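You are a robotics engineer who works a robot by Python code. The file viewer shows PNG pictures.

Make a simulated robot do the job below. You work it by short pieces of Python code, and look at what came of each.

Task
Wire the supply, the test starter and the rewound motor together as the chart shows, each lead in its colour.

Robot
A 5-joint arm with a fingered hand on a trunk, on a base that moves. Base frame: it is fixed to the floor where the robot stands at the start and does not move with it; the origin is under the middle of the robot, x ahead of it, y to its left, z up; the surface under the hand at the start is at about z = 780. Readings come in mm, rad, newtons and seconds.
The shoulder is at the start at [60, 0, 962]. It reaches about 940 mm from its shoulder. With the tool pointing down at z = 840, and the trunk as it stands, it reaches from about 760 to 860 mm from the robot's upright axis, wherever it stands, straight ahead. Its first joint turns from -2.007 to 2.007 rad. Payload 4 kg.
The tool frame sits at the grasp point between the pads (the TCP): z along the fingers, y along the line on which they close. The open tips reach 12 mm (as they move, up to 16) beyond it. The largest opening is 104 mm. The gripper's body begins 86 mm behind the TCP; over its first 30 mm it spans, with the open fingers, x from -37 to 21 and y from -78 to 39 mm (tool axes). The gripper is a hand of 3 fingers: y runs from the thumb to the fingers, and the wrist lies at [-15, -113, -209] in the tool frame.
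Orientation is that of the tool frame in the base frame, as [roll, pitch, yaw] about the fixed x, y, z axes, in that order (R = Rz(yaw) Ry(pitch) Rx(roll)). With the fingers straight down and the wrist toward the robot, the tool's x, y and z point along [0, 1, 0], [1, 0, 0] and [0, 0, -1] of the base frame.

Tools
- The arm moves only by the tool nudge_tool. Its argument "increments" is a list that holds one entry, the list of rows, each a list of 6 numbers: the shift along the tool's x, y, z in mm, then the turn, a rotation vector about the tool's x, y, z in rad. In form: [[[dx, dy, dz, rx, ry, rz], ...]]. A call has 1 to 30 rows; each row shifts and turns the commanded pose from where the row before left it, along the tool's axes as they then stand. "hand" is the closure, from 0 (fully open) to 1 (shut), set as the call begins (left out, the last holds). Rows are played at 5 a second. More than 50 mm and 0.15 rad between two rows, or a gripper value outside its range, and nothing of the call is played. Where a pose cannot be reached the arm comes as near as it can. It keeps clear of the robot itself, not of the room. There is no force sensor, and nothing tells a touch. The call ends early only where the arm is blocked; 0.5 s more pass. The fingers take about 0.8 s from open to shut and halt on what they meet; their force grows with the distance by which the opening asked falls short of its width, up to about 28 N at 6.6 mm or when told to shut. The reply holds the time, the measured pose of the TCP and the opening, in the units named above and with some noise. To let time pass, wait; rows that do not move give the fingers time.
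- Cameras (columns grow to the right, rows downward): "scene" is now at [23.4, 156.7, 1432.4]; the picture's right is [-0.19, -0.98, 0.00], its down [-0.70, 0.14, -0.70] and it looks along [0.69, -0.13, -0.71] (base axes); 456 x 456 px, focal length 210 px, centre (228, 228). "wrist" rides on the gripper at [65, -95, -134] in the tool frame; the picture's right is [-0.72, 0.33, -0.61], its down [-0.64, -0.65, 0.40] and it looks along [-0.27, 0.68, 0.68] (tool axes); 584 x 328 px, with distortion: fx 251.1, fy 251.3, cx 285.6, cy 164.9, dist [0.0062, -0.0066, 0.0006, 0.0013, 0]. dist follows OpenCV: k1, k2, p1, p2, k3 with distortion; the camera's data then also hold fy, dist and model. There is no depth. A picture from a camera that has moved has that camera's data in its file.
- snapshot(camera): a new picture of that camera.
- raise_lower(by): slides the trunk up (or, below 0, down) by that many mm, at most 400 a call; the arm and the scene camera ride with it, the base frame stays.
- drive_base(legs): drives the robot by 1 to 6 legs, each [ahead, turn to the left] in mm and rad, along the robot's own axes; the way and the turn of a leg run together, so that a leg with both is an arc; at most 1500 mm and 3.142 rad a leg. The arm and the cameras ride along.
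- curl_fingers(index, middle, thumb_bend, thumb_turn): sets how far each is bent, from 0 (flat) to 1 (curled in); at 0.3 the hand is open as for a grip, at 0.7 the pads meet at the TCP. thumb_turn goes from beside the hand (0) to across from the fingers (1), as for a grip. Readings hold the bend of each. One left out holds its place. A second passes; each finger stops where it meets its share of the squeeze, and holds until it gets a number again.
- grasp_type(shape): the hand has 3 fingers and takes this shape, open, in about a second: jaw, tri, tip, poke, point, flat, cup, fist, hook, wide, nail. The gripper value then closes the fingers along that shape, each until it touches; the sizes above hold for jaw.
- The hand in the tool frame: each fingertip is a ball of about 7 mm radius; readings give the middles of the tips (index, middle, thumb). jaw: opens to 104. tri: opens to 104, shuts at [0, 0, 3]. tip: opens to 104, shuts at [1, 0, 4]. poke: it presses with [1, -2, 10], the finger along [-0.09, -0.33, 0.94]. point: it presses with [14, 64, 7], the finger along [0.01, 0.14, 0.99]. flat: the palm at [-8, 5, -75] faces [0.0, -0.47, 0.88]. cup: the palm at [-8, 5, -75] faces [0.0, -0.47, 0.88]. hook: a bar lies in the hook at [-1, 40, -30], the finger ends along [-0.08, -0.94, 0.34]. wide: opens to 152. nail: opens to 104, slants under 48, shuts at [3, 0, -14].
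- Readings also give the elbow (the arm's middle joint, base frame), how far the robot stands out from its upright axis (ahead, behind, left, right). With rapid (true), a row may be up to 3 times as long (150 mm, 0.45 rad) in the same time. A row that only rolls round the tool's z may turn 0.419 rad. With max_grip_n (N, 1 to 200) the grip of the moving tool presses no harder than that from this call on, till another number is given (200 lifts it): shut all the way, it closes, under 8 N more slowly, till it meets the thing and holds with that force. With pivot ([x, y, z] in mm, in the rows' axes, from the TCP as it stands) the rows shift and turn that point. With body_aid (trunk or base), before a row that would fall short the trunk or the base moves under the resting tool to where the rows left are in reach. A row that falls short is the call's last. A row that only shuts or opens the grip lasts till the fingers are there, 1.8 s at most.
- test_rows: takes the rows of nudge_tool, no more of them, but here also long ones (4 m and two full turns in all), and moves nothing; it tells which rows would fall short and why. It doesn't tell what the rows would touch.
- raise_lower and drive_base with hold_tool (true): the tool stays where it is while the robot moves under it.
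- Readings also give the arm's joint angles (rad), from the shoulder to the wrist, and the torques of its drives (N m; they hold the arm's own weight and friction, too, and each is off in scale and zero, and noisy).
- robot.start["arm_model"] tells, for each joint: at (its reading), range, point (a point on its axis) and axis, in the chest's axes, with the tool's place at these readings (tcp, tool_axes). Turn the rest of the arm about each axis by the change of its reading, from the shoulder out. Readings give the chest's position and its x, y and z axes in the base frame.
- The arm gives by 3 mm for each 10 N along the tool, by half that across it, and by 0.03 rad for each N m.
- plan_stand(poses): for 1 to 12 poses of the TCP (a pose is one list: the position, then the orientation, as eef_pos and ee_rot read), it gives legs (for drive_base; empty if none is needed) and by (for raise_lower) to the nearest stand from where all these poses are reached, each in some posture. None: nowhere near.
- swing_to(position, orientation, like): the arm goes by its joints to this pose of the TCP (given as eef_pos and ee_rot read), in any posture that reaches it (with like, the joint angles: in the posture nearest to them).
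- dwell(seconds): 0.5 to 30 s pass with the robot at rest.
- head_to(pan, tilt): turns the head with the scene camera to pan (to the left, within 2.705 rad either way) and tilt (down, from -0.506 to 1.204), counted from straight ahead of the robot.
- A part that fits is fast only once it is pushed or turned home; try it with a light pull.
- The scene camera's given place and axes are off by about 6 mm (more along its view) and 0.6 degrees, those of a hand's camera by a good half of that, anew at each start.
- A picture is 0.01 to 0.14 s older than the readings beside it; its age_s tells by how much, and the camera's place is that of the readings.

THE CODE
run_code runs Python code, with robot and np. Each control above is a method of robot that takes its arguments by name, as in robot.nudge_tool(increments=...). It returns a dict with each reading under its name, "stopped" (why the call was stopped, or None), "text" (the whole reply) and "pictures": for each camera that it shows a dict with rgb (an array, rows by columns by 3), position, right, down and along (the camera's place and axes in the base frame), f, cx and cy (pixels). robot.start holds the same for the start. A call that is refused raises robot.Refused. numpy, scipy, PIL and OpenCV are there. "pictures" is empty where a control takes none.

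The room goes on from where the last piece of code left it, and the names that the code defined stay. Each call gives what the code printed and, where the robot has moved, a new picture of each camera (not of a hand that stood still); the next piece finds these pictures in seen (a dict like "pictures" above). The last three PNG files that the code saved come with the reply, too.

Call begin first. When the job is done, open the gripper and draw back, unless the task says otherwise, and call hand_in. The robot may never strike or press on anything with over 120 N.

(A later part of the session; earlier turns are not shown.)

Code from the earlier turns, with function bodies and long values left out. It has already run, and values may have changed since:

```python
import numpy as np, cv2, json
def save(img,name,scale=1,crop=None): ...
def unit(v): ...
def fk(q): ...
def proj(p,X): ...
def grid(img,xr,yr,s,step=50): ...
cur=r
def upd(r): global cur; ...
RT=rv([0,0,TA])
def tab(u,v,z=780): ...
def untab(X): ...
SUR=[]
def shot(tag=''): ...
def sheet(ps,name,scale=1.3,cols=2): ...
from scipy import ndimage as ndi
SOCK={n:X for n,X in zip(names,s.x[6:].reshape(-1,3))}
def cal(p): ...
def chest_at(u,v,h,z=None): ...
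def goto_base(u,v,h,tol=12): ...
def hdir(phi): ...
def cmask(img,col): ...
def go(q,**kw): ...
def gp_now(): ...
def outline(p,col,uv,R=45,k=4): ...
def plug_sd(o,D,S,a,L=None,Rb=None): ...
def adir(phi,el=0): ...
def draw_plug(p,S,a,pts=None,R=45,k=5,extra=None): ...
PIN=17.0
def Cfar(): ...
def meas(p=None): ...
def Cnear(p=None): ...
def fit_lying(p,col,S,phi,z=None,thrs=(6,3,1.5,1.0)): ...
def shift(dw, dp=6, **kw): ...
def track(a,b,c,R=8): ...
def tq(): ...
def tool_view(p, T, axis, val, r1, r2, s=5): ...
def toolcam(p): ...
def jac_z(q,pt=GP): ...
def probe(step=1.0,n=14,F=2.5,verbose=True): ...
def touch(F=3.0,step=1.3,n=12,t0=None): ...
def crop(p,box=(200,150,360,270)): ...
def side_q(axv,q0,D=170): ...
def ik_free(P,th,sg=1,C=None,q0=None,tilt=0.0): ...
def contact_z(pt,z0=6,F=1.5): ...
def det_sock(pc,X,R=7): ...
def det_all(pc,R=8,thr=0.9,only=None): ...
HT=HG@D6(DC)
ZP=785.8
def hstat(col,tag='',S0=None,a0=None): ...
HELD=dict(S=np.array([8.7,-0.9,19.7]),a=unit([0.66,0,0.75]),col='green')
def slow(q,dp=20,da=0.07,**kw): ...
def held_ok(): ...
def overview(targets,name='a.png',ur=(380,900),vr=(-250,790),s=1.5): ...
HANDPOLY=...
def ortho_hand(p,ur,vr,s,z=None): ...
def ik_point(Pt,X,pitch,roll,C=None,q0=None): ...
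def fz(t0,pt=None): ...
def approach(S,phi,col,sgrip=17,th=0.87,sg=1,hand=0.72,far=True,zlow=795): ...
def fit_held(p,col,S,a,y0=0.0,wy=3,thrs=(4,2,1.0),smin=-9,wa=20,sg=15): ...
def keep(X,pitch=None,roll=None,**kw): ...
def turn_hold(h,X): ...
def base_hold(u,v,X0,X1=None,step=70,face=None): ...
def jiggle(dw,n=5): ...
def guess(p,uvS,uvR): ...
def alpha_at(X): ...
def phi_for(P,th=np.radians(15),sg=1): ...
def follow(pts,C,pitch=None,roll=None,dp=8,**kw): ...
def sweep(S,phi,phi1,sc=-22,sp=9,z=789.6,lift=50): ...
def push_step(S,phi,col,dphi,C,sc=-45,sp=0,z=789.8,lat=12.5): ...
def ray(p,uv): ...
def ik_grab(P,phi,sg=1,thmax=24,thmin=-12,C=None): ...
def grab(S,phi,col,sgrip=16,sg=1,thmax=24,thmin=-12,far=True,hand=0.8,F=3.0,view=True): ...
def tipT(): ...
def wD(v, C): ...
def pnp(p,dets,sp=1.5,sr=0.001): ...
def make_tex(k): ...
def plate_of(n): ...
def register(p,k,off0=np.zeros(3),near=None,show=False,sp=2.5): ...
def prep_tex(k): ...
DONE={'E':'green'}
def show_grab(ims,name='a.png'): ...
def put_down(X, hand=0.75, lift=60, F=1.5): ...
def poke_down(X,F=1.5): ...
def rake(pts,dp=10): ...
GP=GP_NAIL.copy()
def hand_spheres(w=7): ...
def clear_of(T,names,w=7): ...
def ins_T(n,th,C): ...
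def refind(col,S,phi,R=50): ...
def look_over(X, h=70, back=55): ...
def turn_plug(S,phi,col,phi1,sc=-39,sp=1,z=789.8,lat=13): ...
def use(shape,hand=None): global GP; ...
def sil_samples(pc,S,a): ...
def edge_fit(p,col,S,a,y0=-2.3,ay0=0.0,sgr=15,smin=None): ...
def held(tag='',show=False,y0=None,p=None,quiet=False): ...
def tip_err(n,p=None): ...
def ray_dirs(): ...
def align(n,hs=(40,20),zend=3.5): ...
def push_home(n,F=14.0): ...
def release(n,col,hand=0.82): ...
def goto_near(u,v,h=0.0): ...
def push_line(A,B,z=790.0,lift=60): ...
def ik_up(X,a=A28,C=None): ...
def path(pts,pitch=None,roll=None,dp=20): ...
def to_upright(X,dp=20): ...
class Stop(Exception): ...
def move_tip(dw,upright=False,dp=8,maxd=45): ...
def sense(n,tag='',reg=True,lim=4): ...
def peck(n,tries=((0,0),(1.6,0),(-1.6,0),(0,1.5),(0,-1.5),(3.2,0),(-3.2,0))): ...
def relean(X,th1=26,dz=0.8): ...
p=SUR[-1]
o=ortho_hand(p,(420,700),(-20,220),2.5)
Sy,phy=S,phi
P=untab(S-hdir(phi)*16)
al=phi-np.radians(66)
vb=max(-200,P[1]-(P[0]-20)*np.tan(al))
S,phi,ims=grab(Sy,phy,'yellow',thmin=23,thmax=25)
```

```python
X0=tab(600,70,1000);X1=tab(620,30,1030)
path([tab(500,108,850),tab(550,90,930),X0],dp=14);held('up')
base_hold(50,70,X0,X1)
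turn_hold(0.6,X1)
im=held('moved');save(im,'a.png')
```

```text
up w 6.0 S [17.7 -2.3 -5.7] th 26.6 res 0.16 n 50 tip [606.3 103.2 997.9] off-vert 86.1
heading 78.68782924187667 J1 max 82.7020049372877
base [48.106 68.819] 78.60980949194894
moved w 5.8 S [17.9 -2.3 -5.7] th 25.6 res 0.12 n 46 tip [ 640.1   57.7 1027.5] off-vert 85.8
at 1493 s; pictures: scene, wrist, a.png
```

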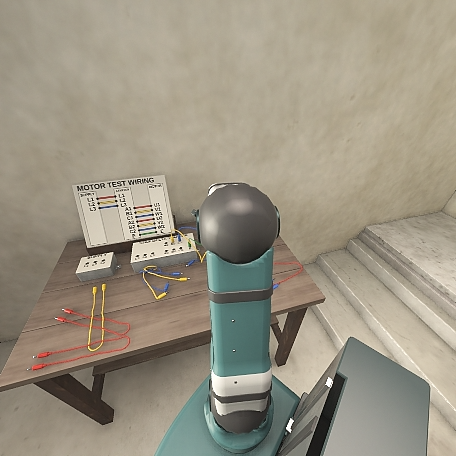

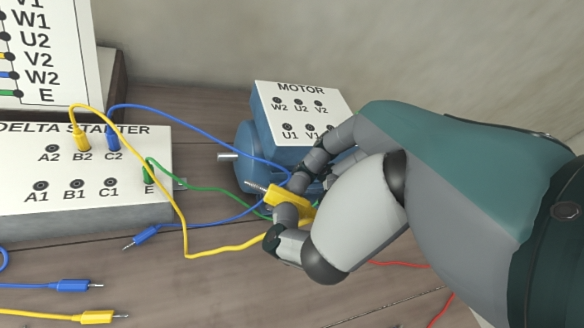

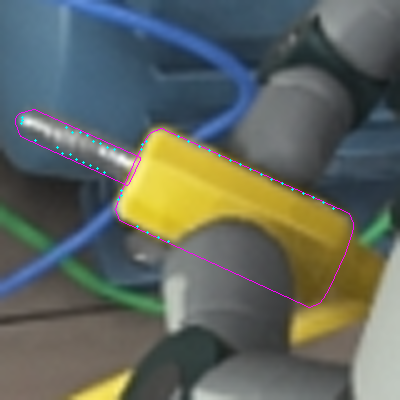

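```python
n='mV2'
to_upright(SOCK[n]+RT@[-110,90,90]);held('u1');a=SUR[-1]
to_upright(SOCK[n]+RT@[0,40,80],dp=14)
to_upright(SOCK[n]+[0,0,50],dp=12);HELD['off']=np.zeros(3);held('u2')
e=sense(n);sheet([a,SUR[-1]],'a.png')
```

```text
u1 w 6.5 S [17.  -2.3 -6.2] th 26.2 res 0.09 n 46 tip [ 708.8  -17.8 1047.7] off-vert 0.7
u2 w 6.5 S [16.5 -2.3 -6. ] th 27.0 res 0.06 n 50 tip [ 819.6 -108.2 1007.5] off-vert 0.7
 w 6.5 S [16.5 -2.3 -6. ] th 27.2 res 0.07 n 50 tip [ 819.8 -108.7 1007. ] off-vert 0.9
   err [-0.233 -1.403 50.473] cc 0.98 n 33640 off [-0.047  0.112 -1.147]
at 1504 s; pictures: scene, wrist, a.png
```

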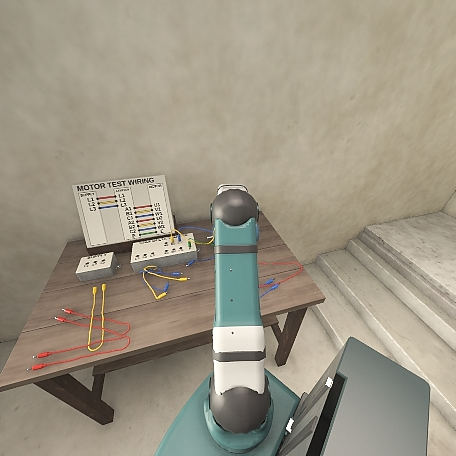

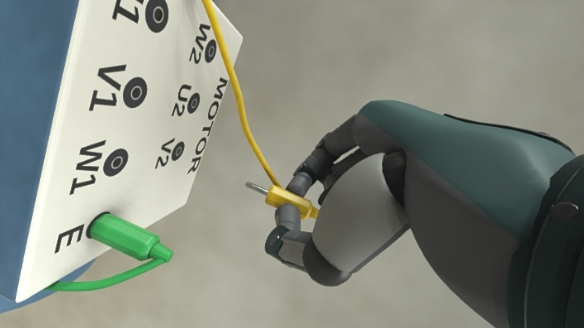

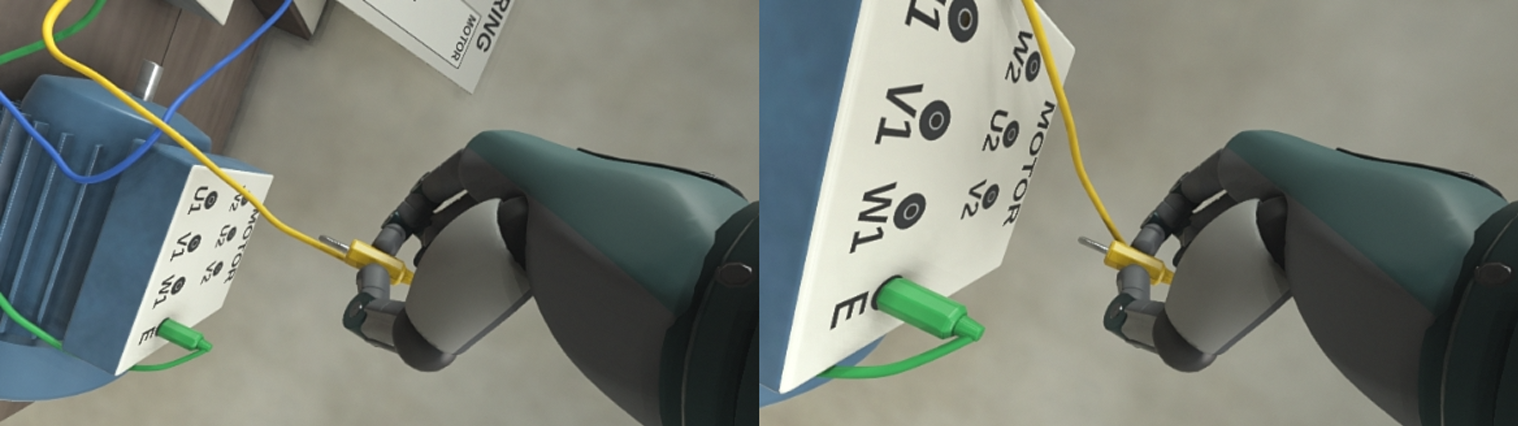

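```python
def zoom(p=None,box=(200,130,340,270),s=450): return cv2.resize(crop(p or shot('z'),box),(s,s),interpolation=cv2.INTER_CUBIC)
def plug_in(n,hs=(35,18)):
    align(n,hs=hs);ims=[zoom()]
    ok=peck(n);upd(robot.dwell(seconds=0.5));ims.append(zoom())
    if ok: push_home(n);ims.append(zoom());print(untab(tip_err(n)),cur['width'])
    save(np.hstack(ims),'a.png');return ok
print(plug_in(n))
```

```text
35 w 6.5 S [16.4 -2.3 -6. ] th 27.0 res 0.19 n 50 tip [ 819.8 -108.6 1007.2] off-vert 0.7
   err [-0.211 -1.347 50.491] cc 0.98 n 33358 off [ 0.003  0.079 -1.171]
18 w 6.5 S [16.3 -2.3 -5.9] th 27.7 res 0.18 n 50 tip [ 820.8 -107.7  991.2] off-vert 0.7
   err [ 0.748 -0.321 35.568] cc 0.98 n 30172 off [-0.627  0.634 -0.634]
low w 6.5 S [16.4 -2.3 -5.9] th 27.8 res 0.17 n 50 tip [ 820.6 -108.5  973.7] off-vert 0.2
   err [ 0.693 -0.858 18.003] cc 0.97 n 24496 off [-0.595  0.465 -1.418]
blocked (0, 0) 0.5/0.2 0.8/0.1 -1.4/0.0 -1.6/1.2 -2.0/3.7
blocked (1.6, 0) 0.9/0.3 0.5/-0.0 -0.7/0.7 -1.0/2.1 -2.8/2.8 -3.1/5.5 -3.5/7.4
deep but stiff: look
None
at 1517 s; pictures: scene, wrist, a.png
```

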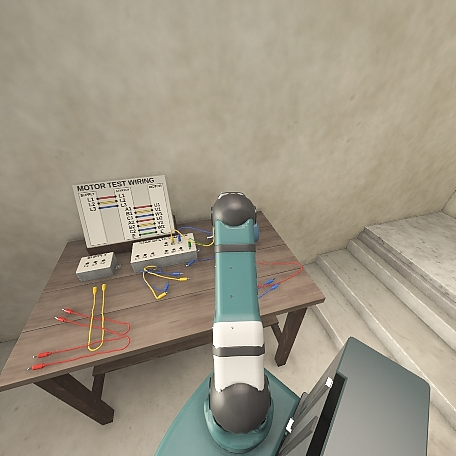

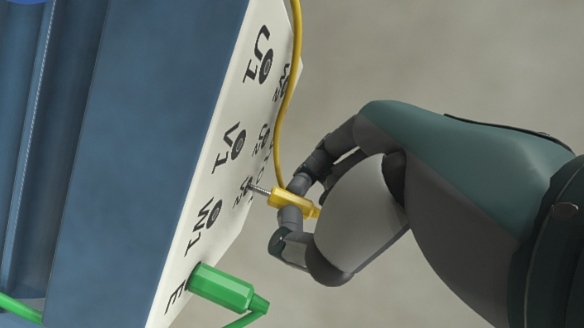

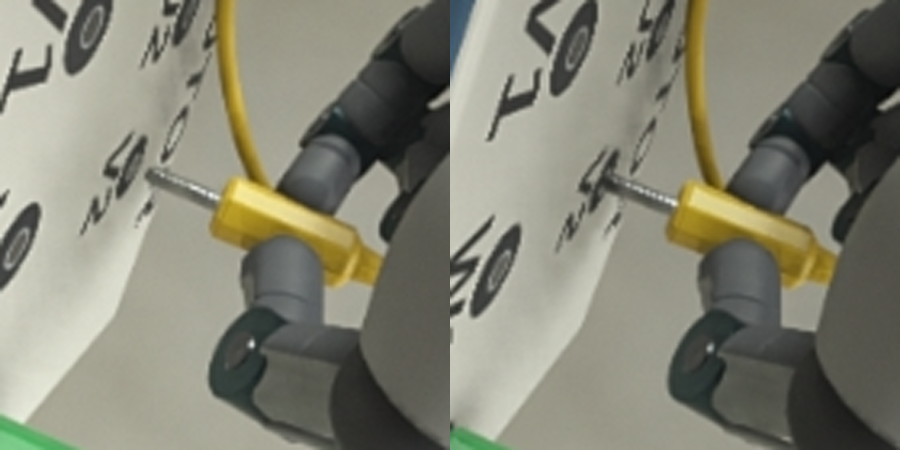

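```python
pc_=SUR[-1]
move_tip(np.array([0,0,8.0]));upd(robot.dwell(seconds=0.5))
e=sense(n,'again')
a=cv2.resize(crop(pc_,(228,165,278,205)),(750,600),interpolation=cv2.INTER_CUBIC)
b=cv2.resize(crop(SUR[-1],(228,165,278,205)),(750,600),interpolation=cv2.INTER_CUBIC)
save(np.hstack([a,b]),'a.png');save(HELD['im'],'b.png');print([untab(x) for x in ray_dirs()])
```

```text
again w 5.1 S [15.1 -2.3 -4.5] th 32.8 res 0.16 n 48 tip [ 822.8 -108.7  957.4] off-vert 5.1
   err [ 3.286 -1.687  1.403] cc 0.94 n 15735 off [-0.107 -1.003 -0.277]
[array([ 0.94 , -0.342,  0.   ]), array([0.342, 0.94 , 0.   ])]
at 1518 s; pictures: scene, wrist, a.png, b.png
```

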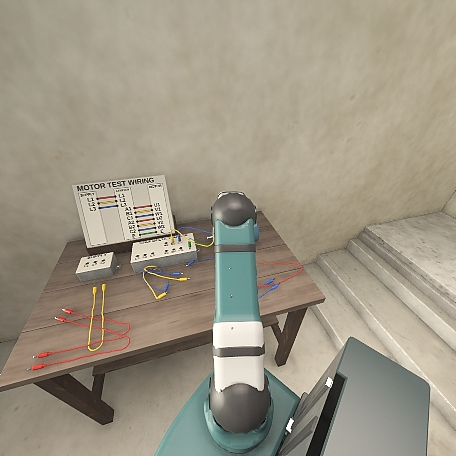

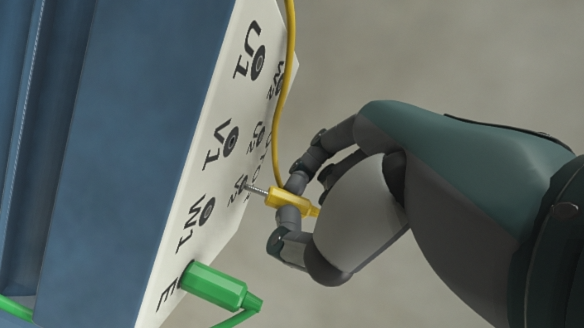

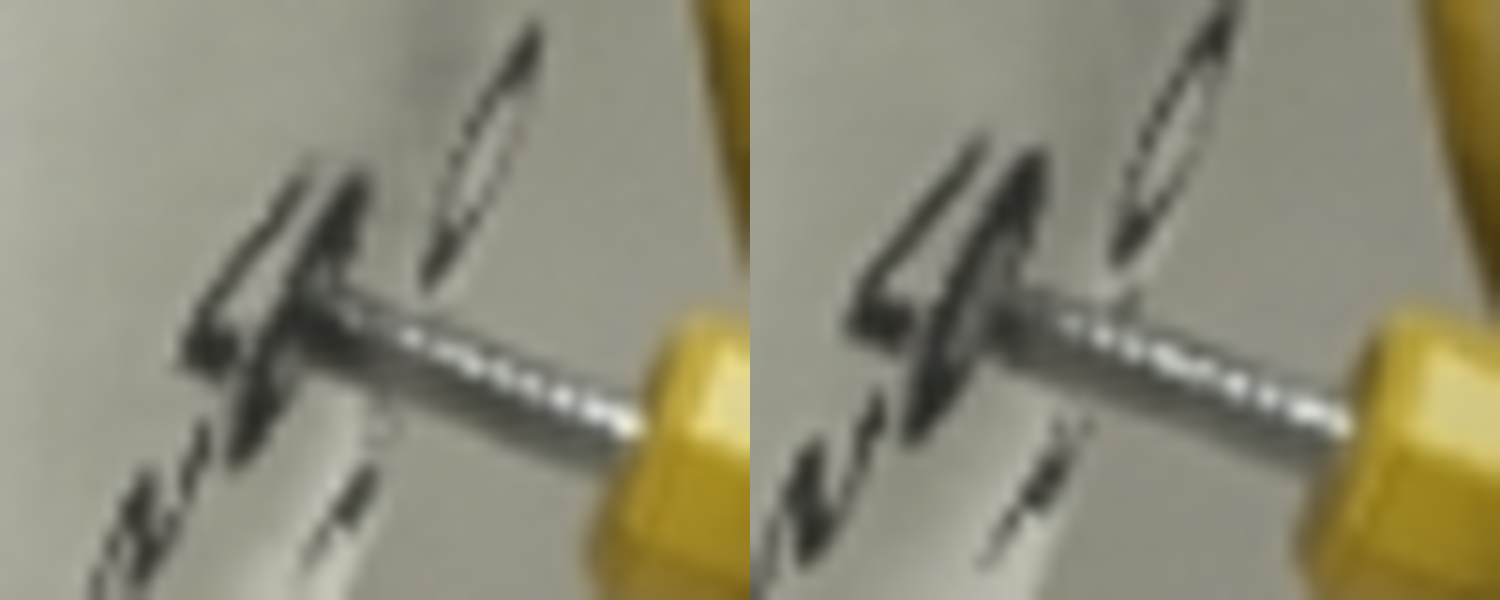

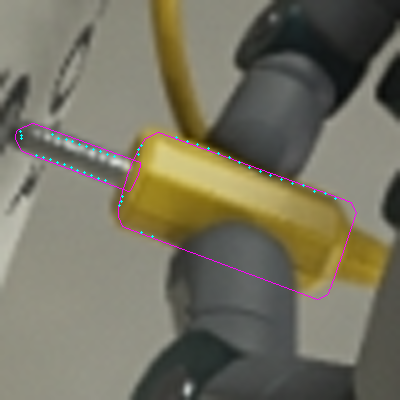

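```python
move_tip(np.array([0,0,7.0]),True)
e=sense(n,'a');move_tip(np.array([0,0,8])-ray_dirs()[0]*0.7-e)
e=sense(n,'b');move_tip(np.array([0,0,3.0])-ray_dirs()[0]*0.7-e)
def peck(n,tries=((0,0),(-1.6,0),(1.6,0),(0,1.5),(0,-1.5),(-3.2,0),(3.2,0))):
    d,l=ray_dirs();last=np.zeros(3);upd(robot.dwell(seconds=0.5));t0=tq();HELD['t0']=t0
    for a_,b_ in tries:
        o=d*a_+l*b_
        if np.any(o!=last): move_tip(o-last);last=o
        dz=0;log=[];zs=[]
        for k in range(11):
            move_tip(np.array([0,0,-1.3]));dz+=1.3;f_=fz(t0,tipT());z=tip_err(n)[2];log.append('%.1f/%.1f'%(z,f_));zs.append(z)
            if z<-5.5 and f_<5: print('in at',(a_,b_),' '.join(log),untab(tip_err(n)).round(1));return True
            if (f_>3.2 and z>-3.0) or f_>4.8: break
        print('blocked',(a_,b_),' '.join(log));HELD['blk']=shot('blk')
        if z<-4.5: print('deep but stiff: look');return None
        move_tip(np.array([0,0,dz]))
        if not held_ok(): return False
    return False
ok=peck(n,tries=((0,0),(-1.6,0)));print(ok,cur['width'])
upd(robot.dwell(seconds=0.5));save(zoom(),'a.png')
```

```text
a w 5.1 S [15.2 -2.3 -4.5] th 33.0 res 0.15 n 47 tip [ 822.5 -110.8  965.4] off-vert 0.3
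   err [ 3.325 -2.501  9.345] cc 0.97 n 26344 off [ 0.297  0.668 -0.986]
b w 5.1 S [15.1 -2.3 -4.5] th 33.2 res 0.14 n 48 tip [ 820.  -106.6  963.4] off-vert 0.3
   err [-0.393  1.008  7.27 ] cc 0.96 n 23423 off [-0.507  0.493 -0.624]
blocked (0, 0) 2.4/0.3 0.9/-0.3 0.1/-0.4 -1.3/-0.4 -1.7/1.5 -2.8/2.4 -3.2/4.1 -2.8/6.7
in at (-1.6, 0) 2.3/-0.3 1.1/-0.1 0.2/-0.2 -1.5/-0.0 -1.6/0.8 -4.2/2.8 -5.6/1.3 [-2.9  1.  -5.6]
True 5.3
at 1532 s; pictures: scene, wrist, a.png
```

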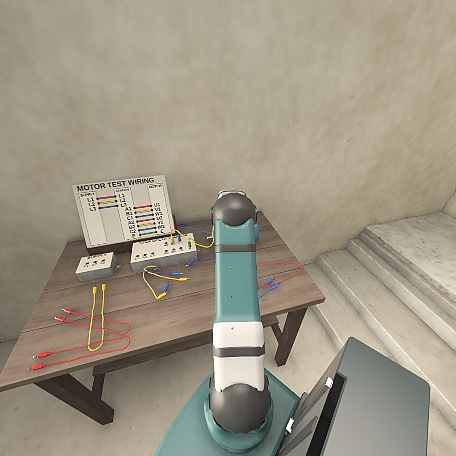

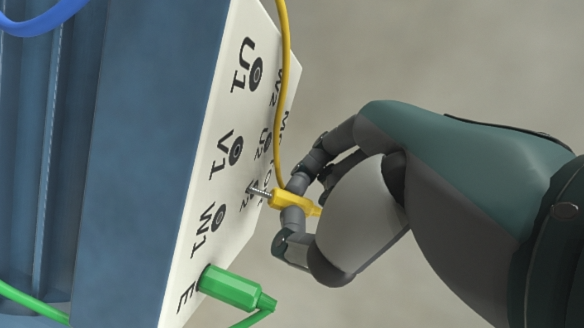

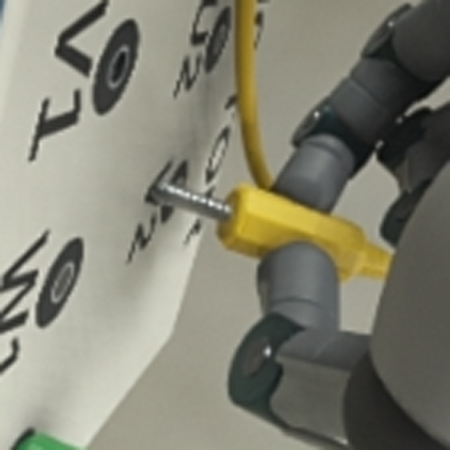

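```python
pb=SUR[-1];S0,a0=HELD['S'].copy(),HELD['a'].copy()
im0=held('slid',p=pb)
shift([0,0,12]);upd(robot.dwell(seconds=0.5))
im1=held('lifted');print(cur['fingertips'])
a=cv2.resize(crop(HELD['blk'],(228,165,278,205)),(500,400),interpolation=cv2.INTER_CUBIC)
save(np.hstack([a,im0,im1]),'a.png')
```

```text
slid w 4.6 S [12.9 -2.3 -5.2] th 35.5 res 0.16 n 50 tip [ 817.4 -107.7  952.5] off-vert 2.5
lifted w 4.6 S [16.1 -2.3 -6.6] th 21.6 res 0.14 n 49 tip [ 813.7 -102.5  962.7] off-vert 11.3
[[2.8, 9.1, -13.2], [-7.8, -2.2, -59.8], [2.4, -12.8, -14.8]]
at 1533 s; pictures: scene, wrist, a.png
```

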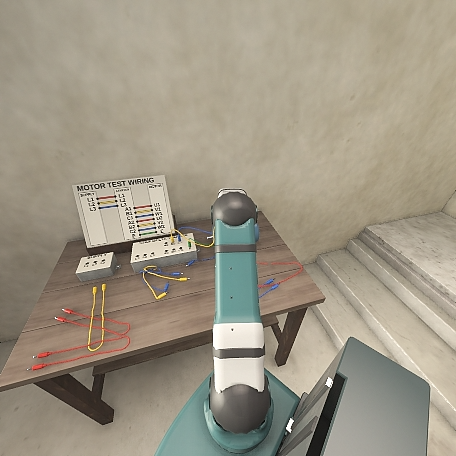

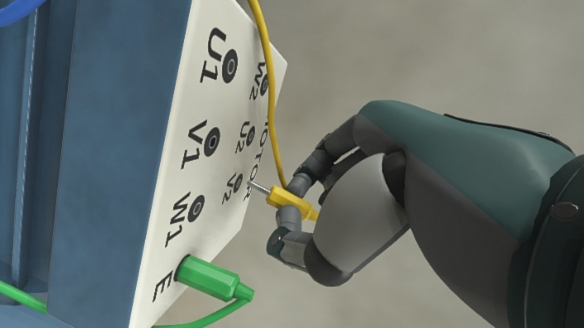

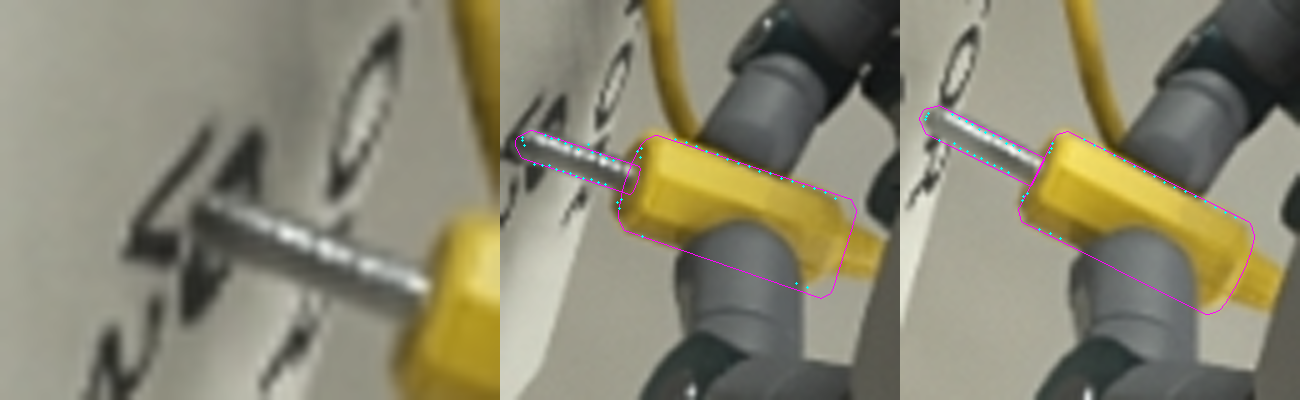

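```python
def contact_err(n,p,S,a):
    r_=edge_fit(p,HELD['col'],S,a);S1,a1=r_[0],r_[1];t=S1+PIN*a1
    g=register(p,plate_of(n),near=SOCK[n],off0=HELD.get('off',np.zeros(3)))
    T=g['T'];o=(T@HT)[:3,3];X=(T@np.r_[t,1])[:3];d=unit(X-o);lam=(SOCK[n][2]-X[2])/d[2]
    return X+d*lam-SOCK[n],lam,g['cc'],np.degrees(np.arcsin(-d[2])),r_[2],S1,a1
for nm,p in [('first',pc_),('blk',HELD['blk']),('slid',pb)]:
    e,lam,cc,el,im,S1,a1=contact_err(n,p,S0,a0);print(nm,untab(e),round(lam,1),round(cc,2),round(el,1),S1,a1,p['r']['fingertips'])
```

```text
first [-2.286  1.124  0.   ] -4.1 0.94 10.2 [14.53  -2.301 -5.969] [ 0.863 -0.     0.506] [[4.3, 9.1, -14.7], [-9.0, -1.8, -58.7], [1.0, -11.6, -15.2]]
blk [-6.647  2.727  0.   ] -5.6 0.95 14.3 [13.996 -2.301 -5.969] [ 0.856 -0.     0.517] [[4.2, 7.8, -14.2], [-9.5, -1.0, -58.7], [1.6, -12.0, -14.8]]
slid [-18.546   6.105   0.   ] -18.0 0.93 14.5 [13.895 -2.306 -4.558] [ 0.813 -0.     0.582] [[3.7, 8.0, -12.6], [-7.8, -2.2, -59.8], [-0.9, -12.0, -16.7]]
at 1533 s; pictures: none, as the robot has not moved
```

```python
def peck2(n,maxtry=4,Ft=1.6):
    upd(robot.dwell(seconds=0.5));t0=tq();HELD['t0']=t0;ims=[]
    for tr in range(maxtry):
        dz=0;log=[];state='none'
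        for k in range(13):
            move_tip(np.array([0,0,-1.1]));dz+=1.1;f_=fz(t0,tipT());z=tip_err(n)[2];log.append('%.1f/%.1f'%(z,f_))
            if z<-5.0 and f_<4.5: state='in';break
            if f_>Ft and z>-2.6 or f_>3.6: state='blk';break
        upd(robot.dwell(seconds=0.5));p=shot('pk');ims.append(zoom(p,(225,155,305,225),400))
        e,lam,cc,el,im,S1,a1=contact_err(n,p,HELD['S'],HELD['a'])
        print(state,' '.join(log),'| cerr',untab(e).round(1),'cc %.2f'%cc,'dS',(S1+PIN*a1-tipT()).round(1),cur['width'])
        if state!='blk' or not held_ok(): return state,ims
        if np.linalg.norm(e)<1.0 and cc>0.8:
            for k in range(5):
                move_tip(np.array([0,0,-1.1]));dz+=1.1;f_=fz(t0,tipT());z=tip_err(n)[2];print('   more %.1f/%.1f'%(z,f_))
                if z<-5 and f_<5: upd(robot.dwell(seconds=0.5));ims.append(zoom(None,(225,155,305,225),400));return 'in',ims
                if f_>5: break
        move_tip(np.array([0,0,dz]))
        if cc<0.8: return 'nofit',ims
        c=-e*0.85;c=c*min(1,5/np.linalg.norm(c));move_tip(c)
    return 'blk',ims
move_tip(np.array([0,0,4.0]),True)
e=sense(n,'a');move_tip(np.array([0,0,8])+ray_dirs()[0]*3-e,True)
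e=sense(n,'b');move_tip(np.array([0,0,3.0])+ray_dirs()[0]*3-e)
st,ims=peck2(n);save(np.hstack(ims),'a.png')
```

```text
a w 4.6 S [16.2 -2.3 -6.6] th 20.8 res 0.13 n 49 tip [ 813.2 -103.   967.2] off-vert 1.0
   err [-5.909  5.033 11.44 ] cc 0.96 n 13255 off [ 0.121  1.184 -0.773]
b w 4.6 S [16.2 -2.3 -6.7] th 20.7 res 0.07 n 50 tip [ 823.2 -108.3  963.7] off-vert 0.3
   err [3.361 0.008 7.85 ] cc 0.96 n 13944 off [ 0.032  1.581 -1.656]
blk 1.0/-0.1 -0.1/-0.4 -1.4/-0.1 -1.2/0.4 -1.5/2.2 | cerr [-10.7   2.8   0. ] cc 0.93 dS [-0.5  0.   0.3] 4.9
in 2.0/-0.2 0.5/-0.0 -1.0/-0.3 -2.7/-0.3 -2.2/0.3 -3.8/0.8 -4.4/0.0 -5.1/0.9 | cerr [-30.3   9.7   0. ] cc 0.91 dS [-0.8 -0.  -1.6] 4.3
at 1547 s; pictures: scene, wrist, a.png
```

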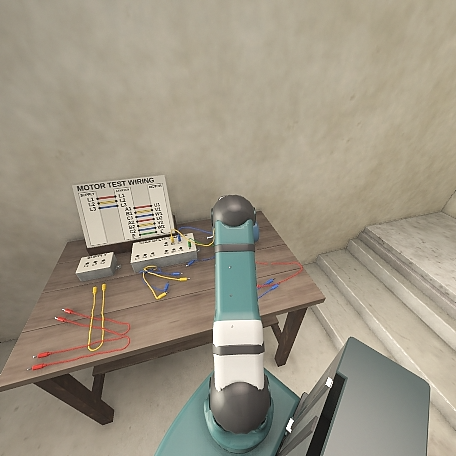

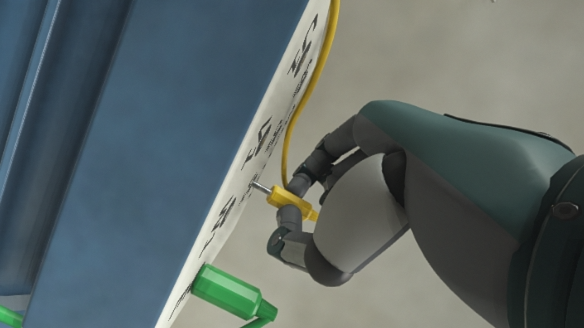

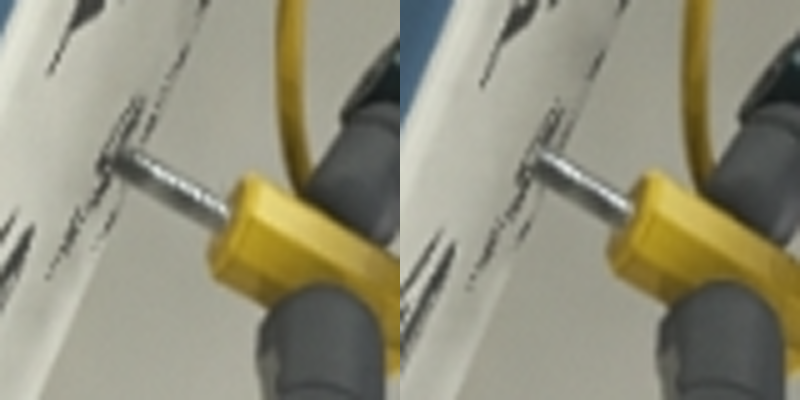

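```python
t0=HELD['t0'];ims=[]
e=tip_err(n);print(untab(e))
for k in range(3):
    e=tip_err(n);c=-np.r_[e[:2],0]/(3-k)+ray_dirs()[0]*0.3;c=c*min(1,3/np.linalg.norm(c))
    move_tip(c+[0,0,-1.0]);print(untab(tip_err(n)).round(1),round(fz(t0,tipT()),1),cur['width']);upd(robot.dwell(seconds=0.5));ims.append(zoom(None,(225,155,335,245),400))
save(np.hstack(ims),'a.png')
```

```text
[ 7.191 -2.046 -5.109]
[ 7.3 -1.9 -5.1] 6.8 4.8
[ 4.6 -0.1 -6.8] 4.8 4.7
[ 1.9 -0.4 -6.8] 5.0 4.7
at 1550 s; pictures: scene, wrist, a.png
```

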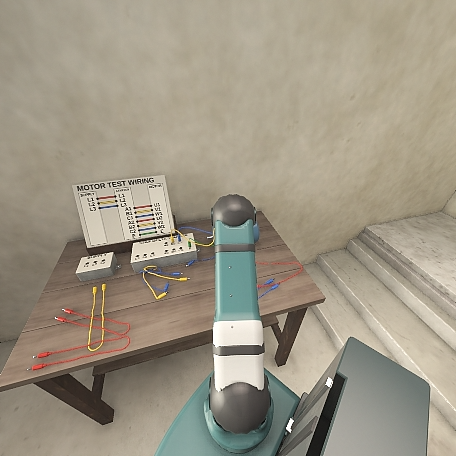

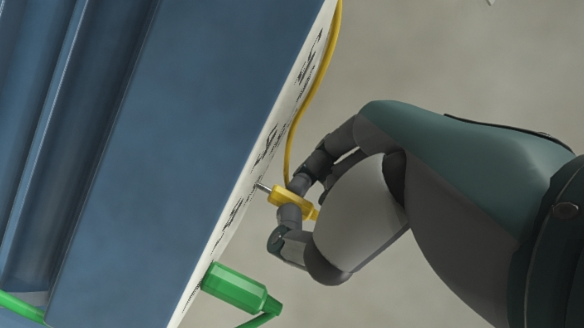

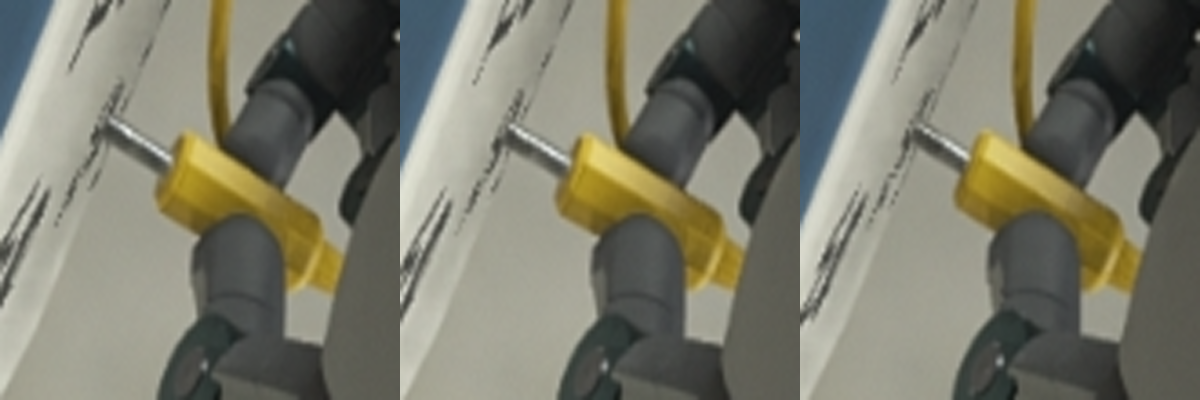

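```python
move_tip(-ray_dirs()[0]*1.2)
push_home(n);upd(robot.dwell(seconds=0.5));save(zoom(),'a.png');print(untab(tip_err(n)),cur['width'])
```

```text
push -10.2/4.7 -11.0/4.6 -11.9/6.4 -12.3/7.2 -13.0/9.3 -14.5/11.0 -14.3/11.9 -18.2/9.3 -18.5/10.5 -18.7/13.0 -18.8/15.3
pull -18.2/12.0 -18.0/8.7 -18.7/6.0 -18.5/4.2 -17.6/1.1 -17.4/-0.6 -17.4/-0.9 -16.7/-3.3
[  0.385  -0.721 -16.701] 4.3
at 1560 s; pictures: scene, wrist, a.png
```

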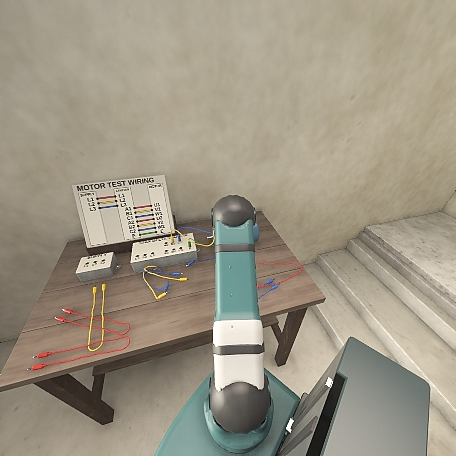

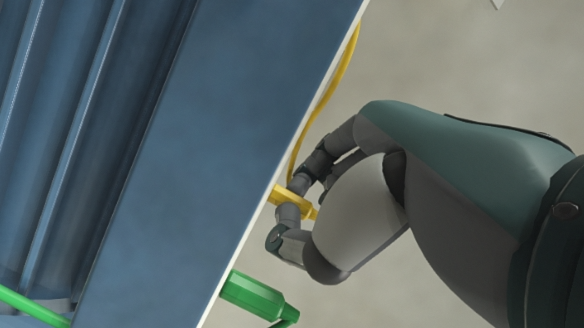

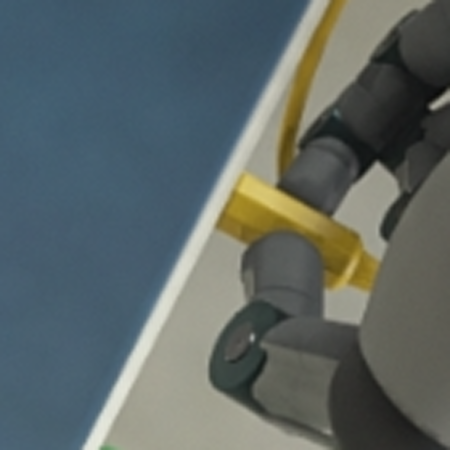

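```python
im,w=release(n,'yellow');DONE[n]='yellow';a=SUR[-1]
shift(-w*50+[0,0,70],dp=20);b=shot('chk2')
path([tab(640,-10,1100)])
acc=overview([(tab(720,-20,850),330,1.1,0.3)],ur=(400,900),vr=(-380,300),s=1.8)
sheet([a,b],'b.png');save(im,'c.png')
```

```text
at 1571 s; pictures: scene, wrist, a.png, b.png, c.png
```

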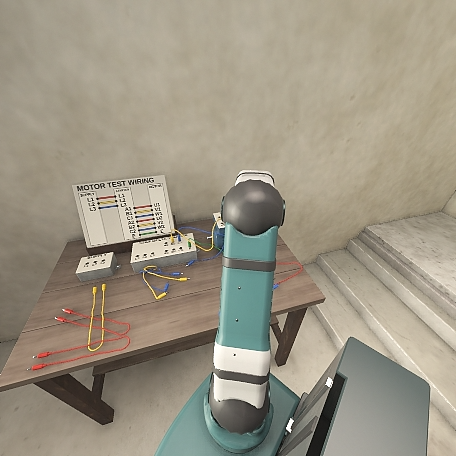

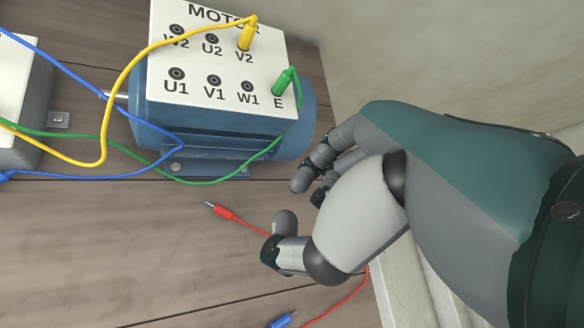

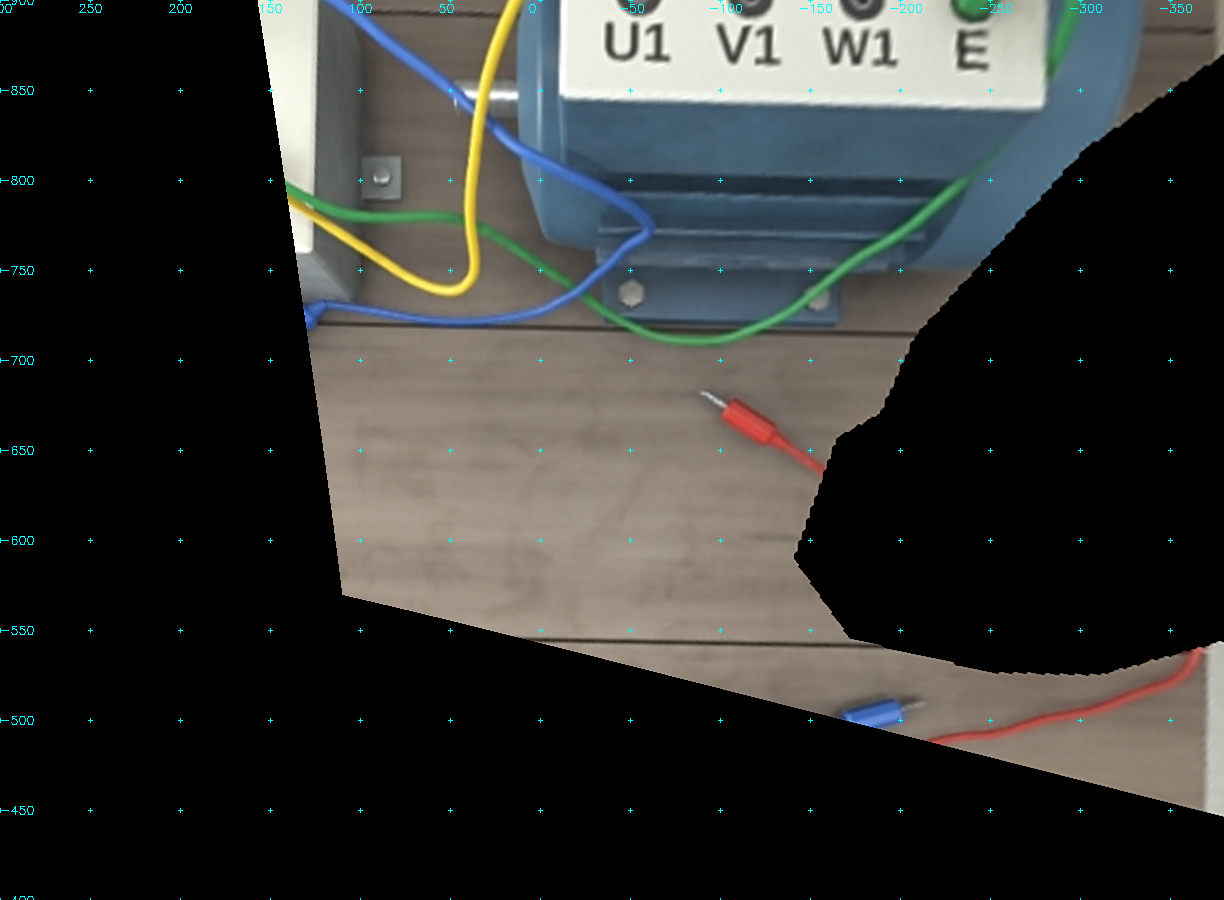

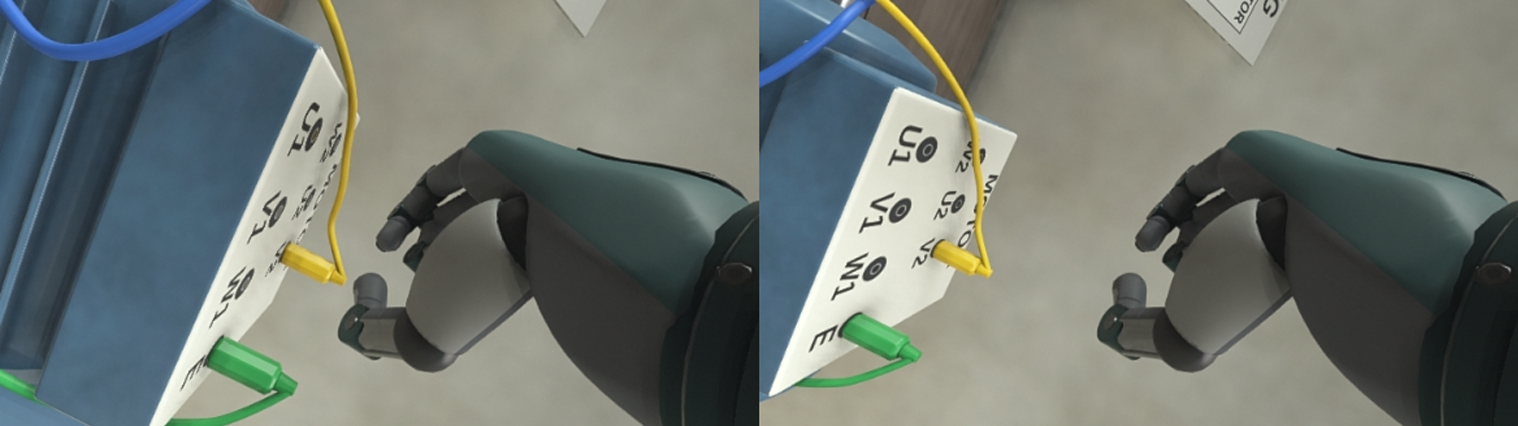

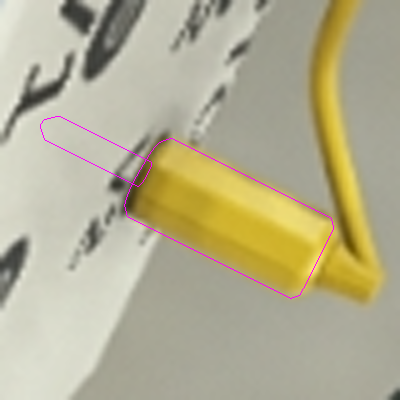

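```python
def cord3d(ps,col,box,step=2.0,dil=1):
    # voxel carving in the table frame; box=(u0,u1,v0,v1,z0,z1)
    g=np.mgrid[box[0]:box[1]:step,box[2]:box[3]:step,box[4]:box[5]:step].reshape(3,-1).T
    X=g@RT.T;keep_=np.arange(len(X));cnt=np.zeros(len(X),int)
    for p in ps:
        pc=cal(p);m=ndi.binary_dilation(cmask(p['rgb'],col),iterations=dil) if dil else cmask(p['rgb'],col)
        hid=np.zeros(m.shape,np.uint8);cv2.fillPoly(hid,[HANDPOLY],1)
        uv=np.round(proj(pc,X[keep_])).astype(int);ins=(uv[:,0]>=0)&(uv[:,0]<584)&(uv[:,1]>=0)&(uv[:,1]<328)&((X[keep_]-pc['position'])@pc['along']>20)
        u=np.clip(uv[:,0],0,583);v=np.clip(uv[:,1],0,327);hit=m[v,u]&ins;unk=(~ins)|(hid[v,u]>0)
        cnt[keep_[hit]]+=1;keep_=keep_[hit|unk]
    return g[keep_[cnt[keep_]>=min(len(ps),2)]]
print(np.allclose(tab(100,50,0),RT@[100,50,0]))
P=cord3d(SUR[-3:],'yellow',(700,900,-130,120,850,1020))
for v in range(-120,120,10):
    s=P[(P[:,1]>=v)&(P[:,1]<v+10)]
    if len(s): print(v,len(s),s.mean(0).round(0),s.std(0).round(0))
```

```text
True
-120 1195 [ 838. -116.  965.] [11.  3. 10.]
-110 1360 [ 818. -106.  974.] [10.  3. 11.]
-100 839 [800. -97. 986.] [11.  3.  9.]
-90 262 [793. -87. 991.] [20.  3. 11.]
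-80 51 [816. -76. 972.] [4. 3. 2.]
-70 49 [812. -66. 971.] [4. 3. 2.]
-60 54 [806. -56. 970.] [4. 3. 2.]
-50 66 [800. -46. 967.] [4. 3. 2.]
-40 68 [794. -36. 965.] [4. 3. 2.]
-30 57 [789. -26. 962.] [4. 3. 2.]
-20 76 [783. -16. 958.] [4. 3. 3.]
-10 115 [774.  -6. 950.] [5. 3. 3.]
0 853 [742.   6. 950.] [24.  2. 17.]
10 812 [774.  13. 909.] [25.  3. 23.]
20 15 [819.  20. 858.] [6. 0. 5.]
at 1571 s; pictures: none, as the robot has not moved
```

```python
use('poke');print(GP)
A=tab(762,-34,964.5);B=tab(872,-34,964.5)
for X in (A,B):
    q=ik_free(X,0);print(q,untab((Cfar()@fk(q)@np.r_[GP,1])[:3]))
go(ik_free(A+[0,0,90],0));go(ik_free(A+[0,0,25],0,C=Cnear()));C=Cnear();t0=tq()
follow([A],C,dp=6);print(fz(t0),untab(gp_now()))
follow(list(np.linspace(A,B,7)[1:]),C,dp=7);print(fz(t0),untab(gp_now()))
p=shot('sw');save(p['rgb'],'a.png',2)
```

```text
[ 1.7 -0.5  3. ]
[ 0.827  0.642  1.415  0.439 -0.   ] [762.  -34.  964.5]
[ 0.795  1.072  0.64   0.784 -0.   ] [872.  -34.  964.5]
-0.29655025891490366 [761.67  -32.119 963.497]
-3.5496046472550593 [871.208 -34.293 964.5  ]
at 1581 s; pictures: scene, wrist, a.png
```

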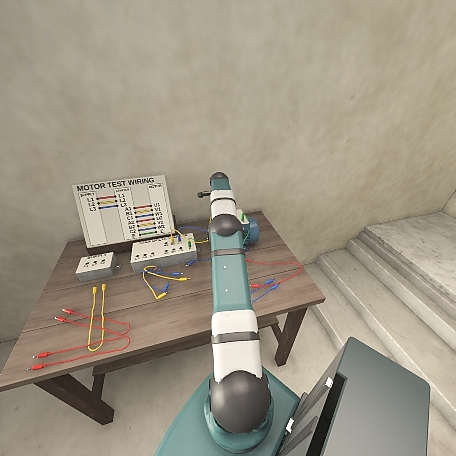

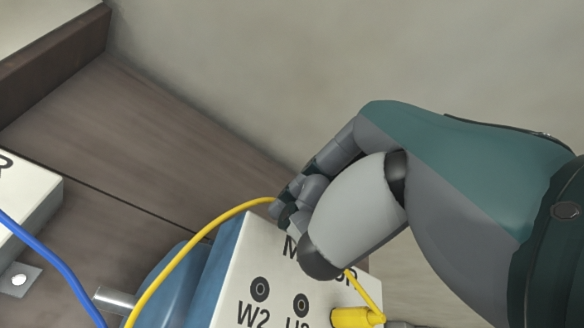

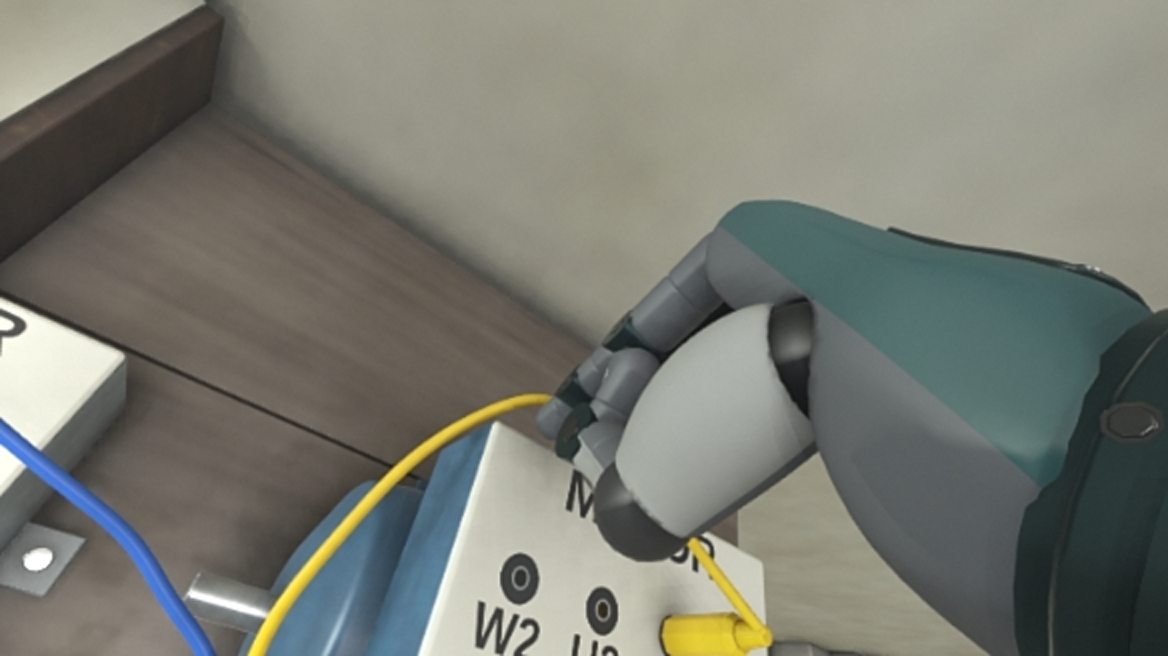

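```python
follow([tab(882,-28,964),tab(882,-28,952)],C,dp=6);a=shot('sw')
follow([tab(876,-28,962),tab(868,-30,990),tab(820,-30,1050)],C,dp=8);upd(robot.dwell(seconds=1))
path([tab(740,-60,1060)]);b=shot('sw');sheet([a,b],'a.png')
```

```text
at 1589 s; pictures: scene, wrist, a.png
```

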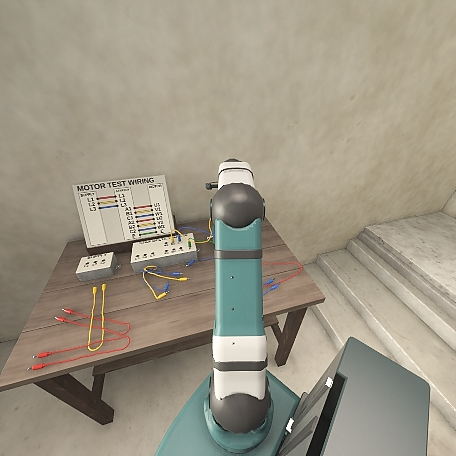

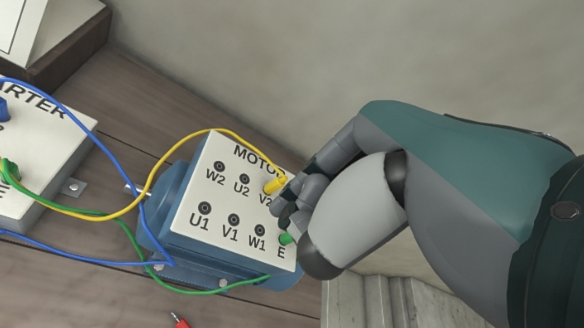

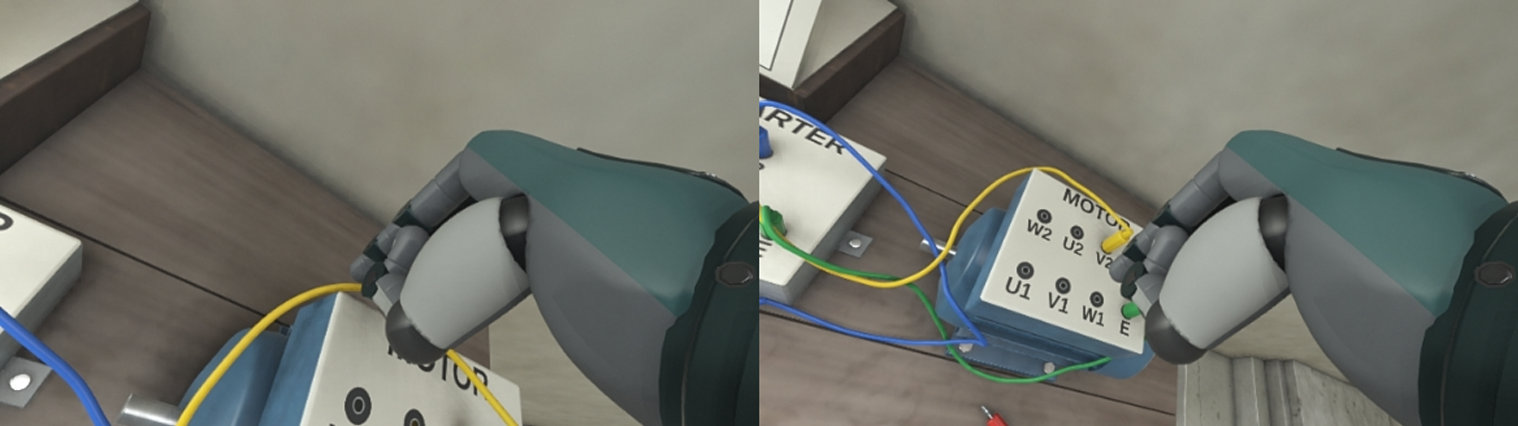

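```python
path([tab(600,-100,1020)])
look_over(tab(630,-110),h=110,back=70)
S,phi,im=refind('red',tab(675,-103,ZP),np.radians(55))
p=SUR[-1];o=ortho_hand(p,(420,760),(-300,100),2.2);save(grid(o,(420,760),(-300,100),2.2,20),'a.png')
print(ik_grab(S-hdir(phi)*16,phi,1,26,-24))
```

```text
plug red [ 665.772 -116.303  785.8  ] phi 57.4 len 35.1 wid 13.8
fit red [ 674.42  -102.673  785.8  ] phi 57.5 n 100 rms 0.23
(array([ 1.007,  0.787,  1.786, -0.087,  0.201]), {'th': np.float64(7.0), 'skew': np.float64(-0.0), 'err': np.float64(0.0)})
at 1592 s; pictures: scene, wrist, a.png
```

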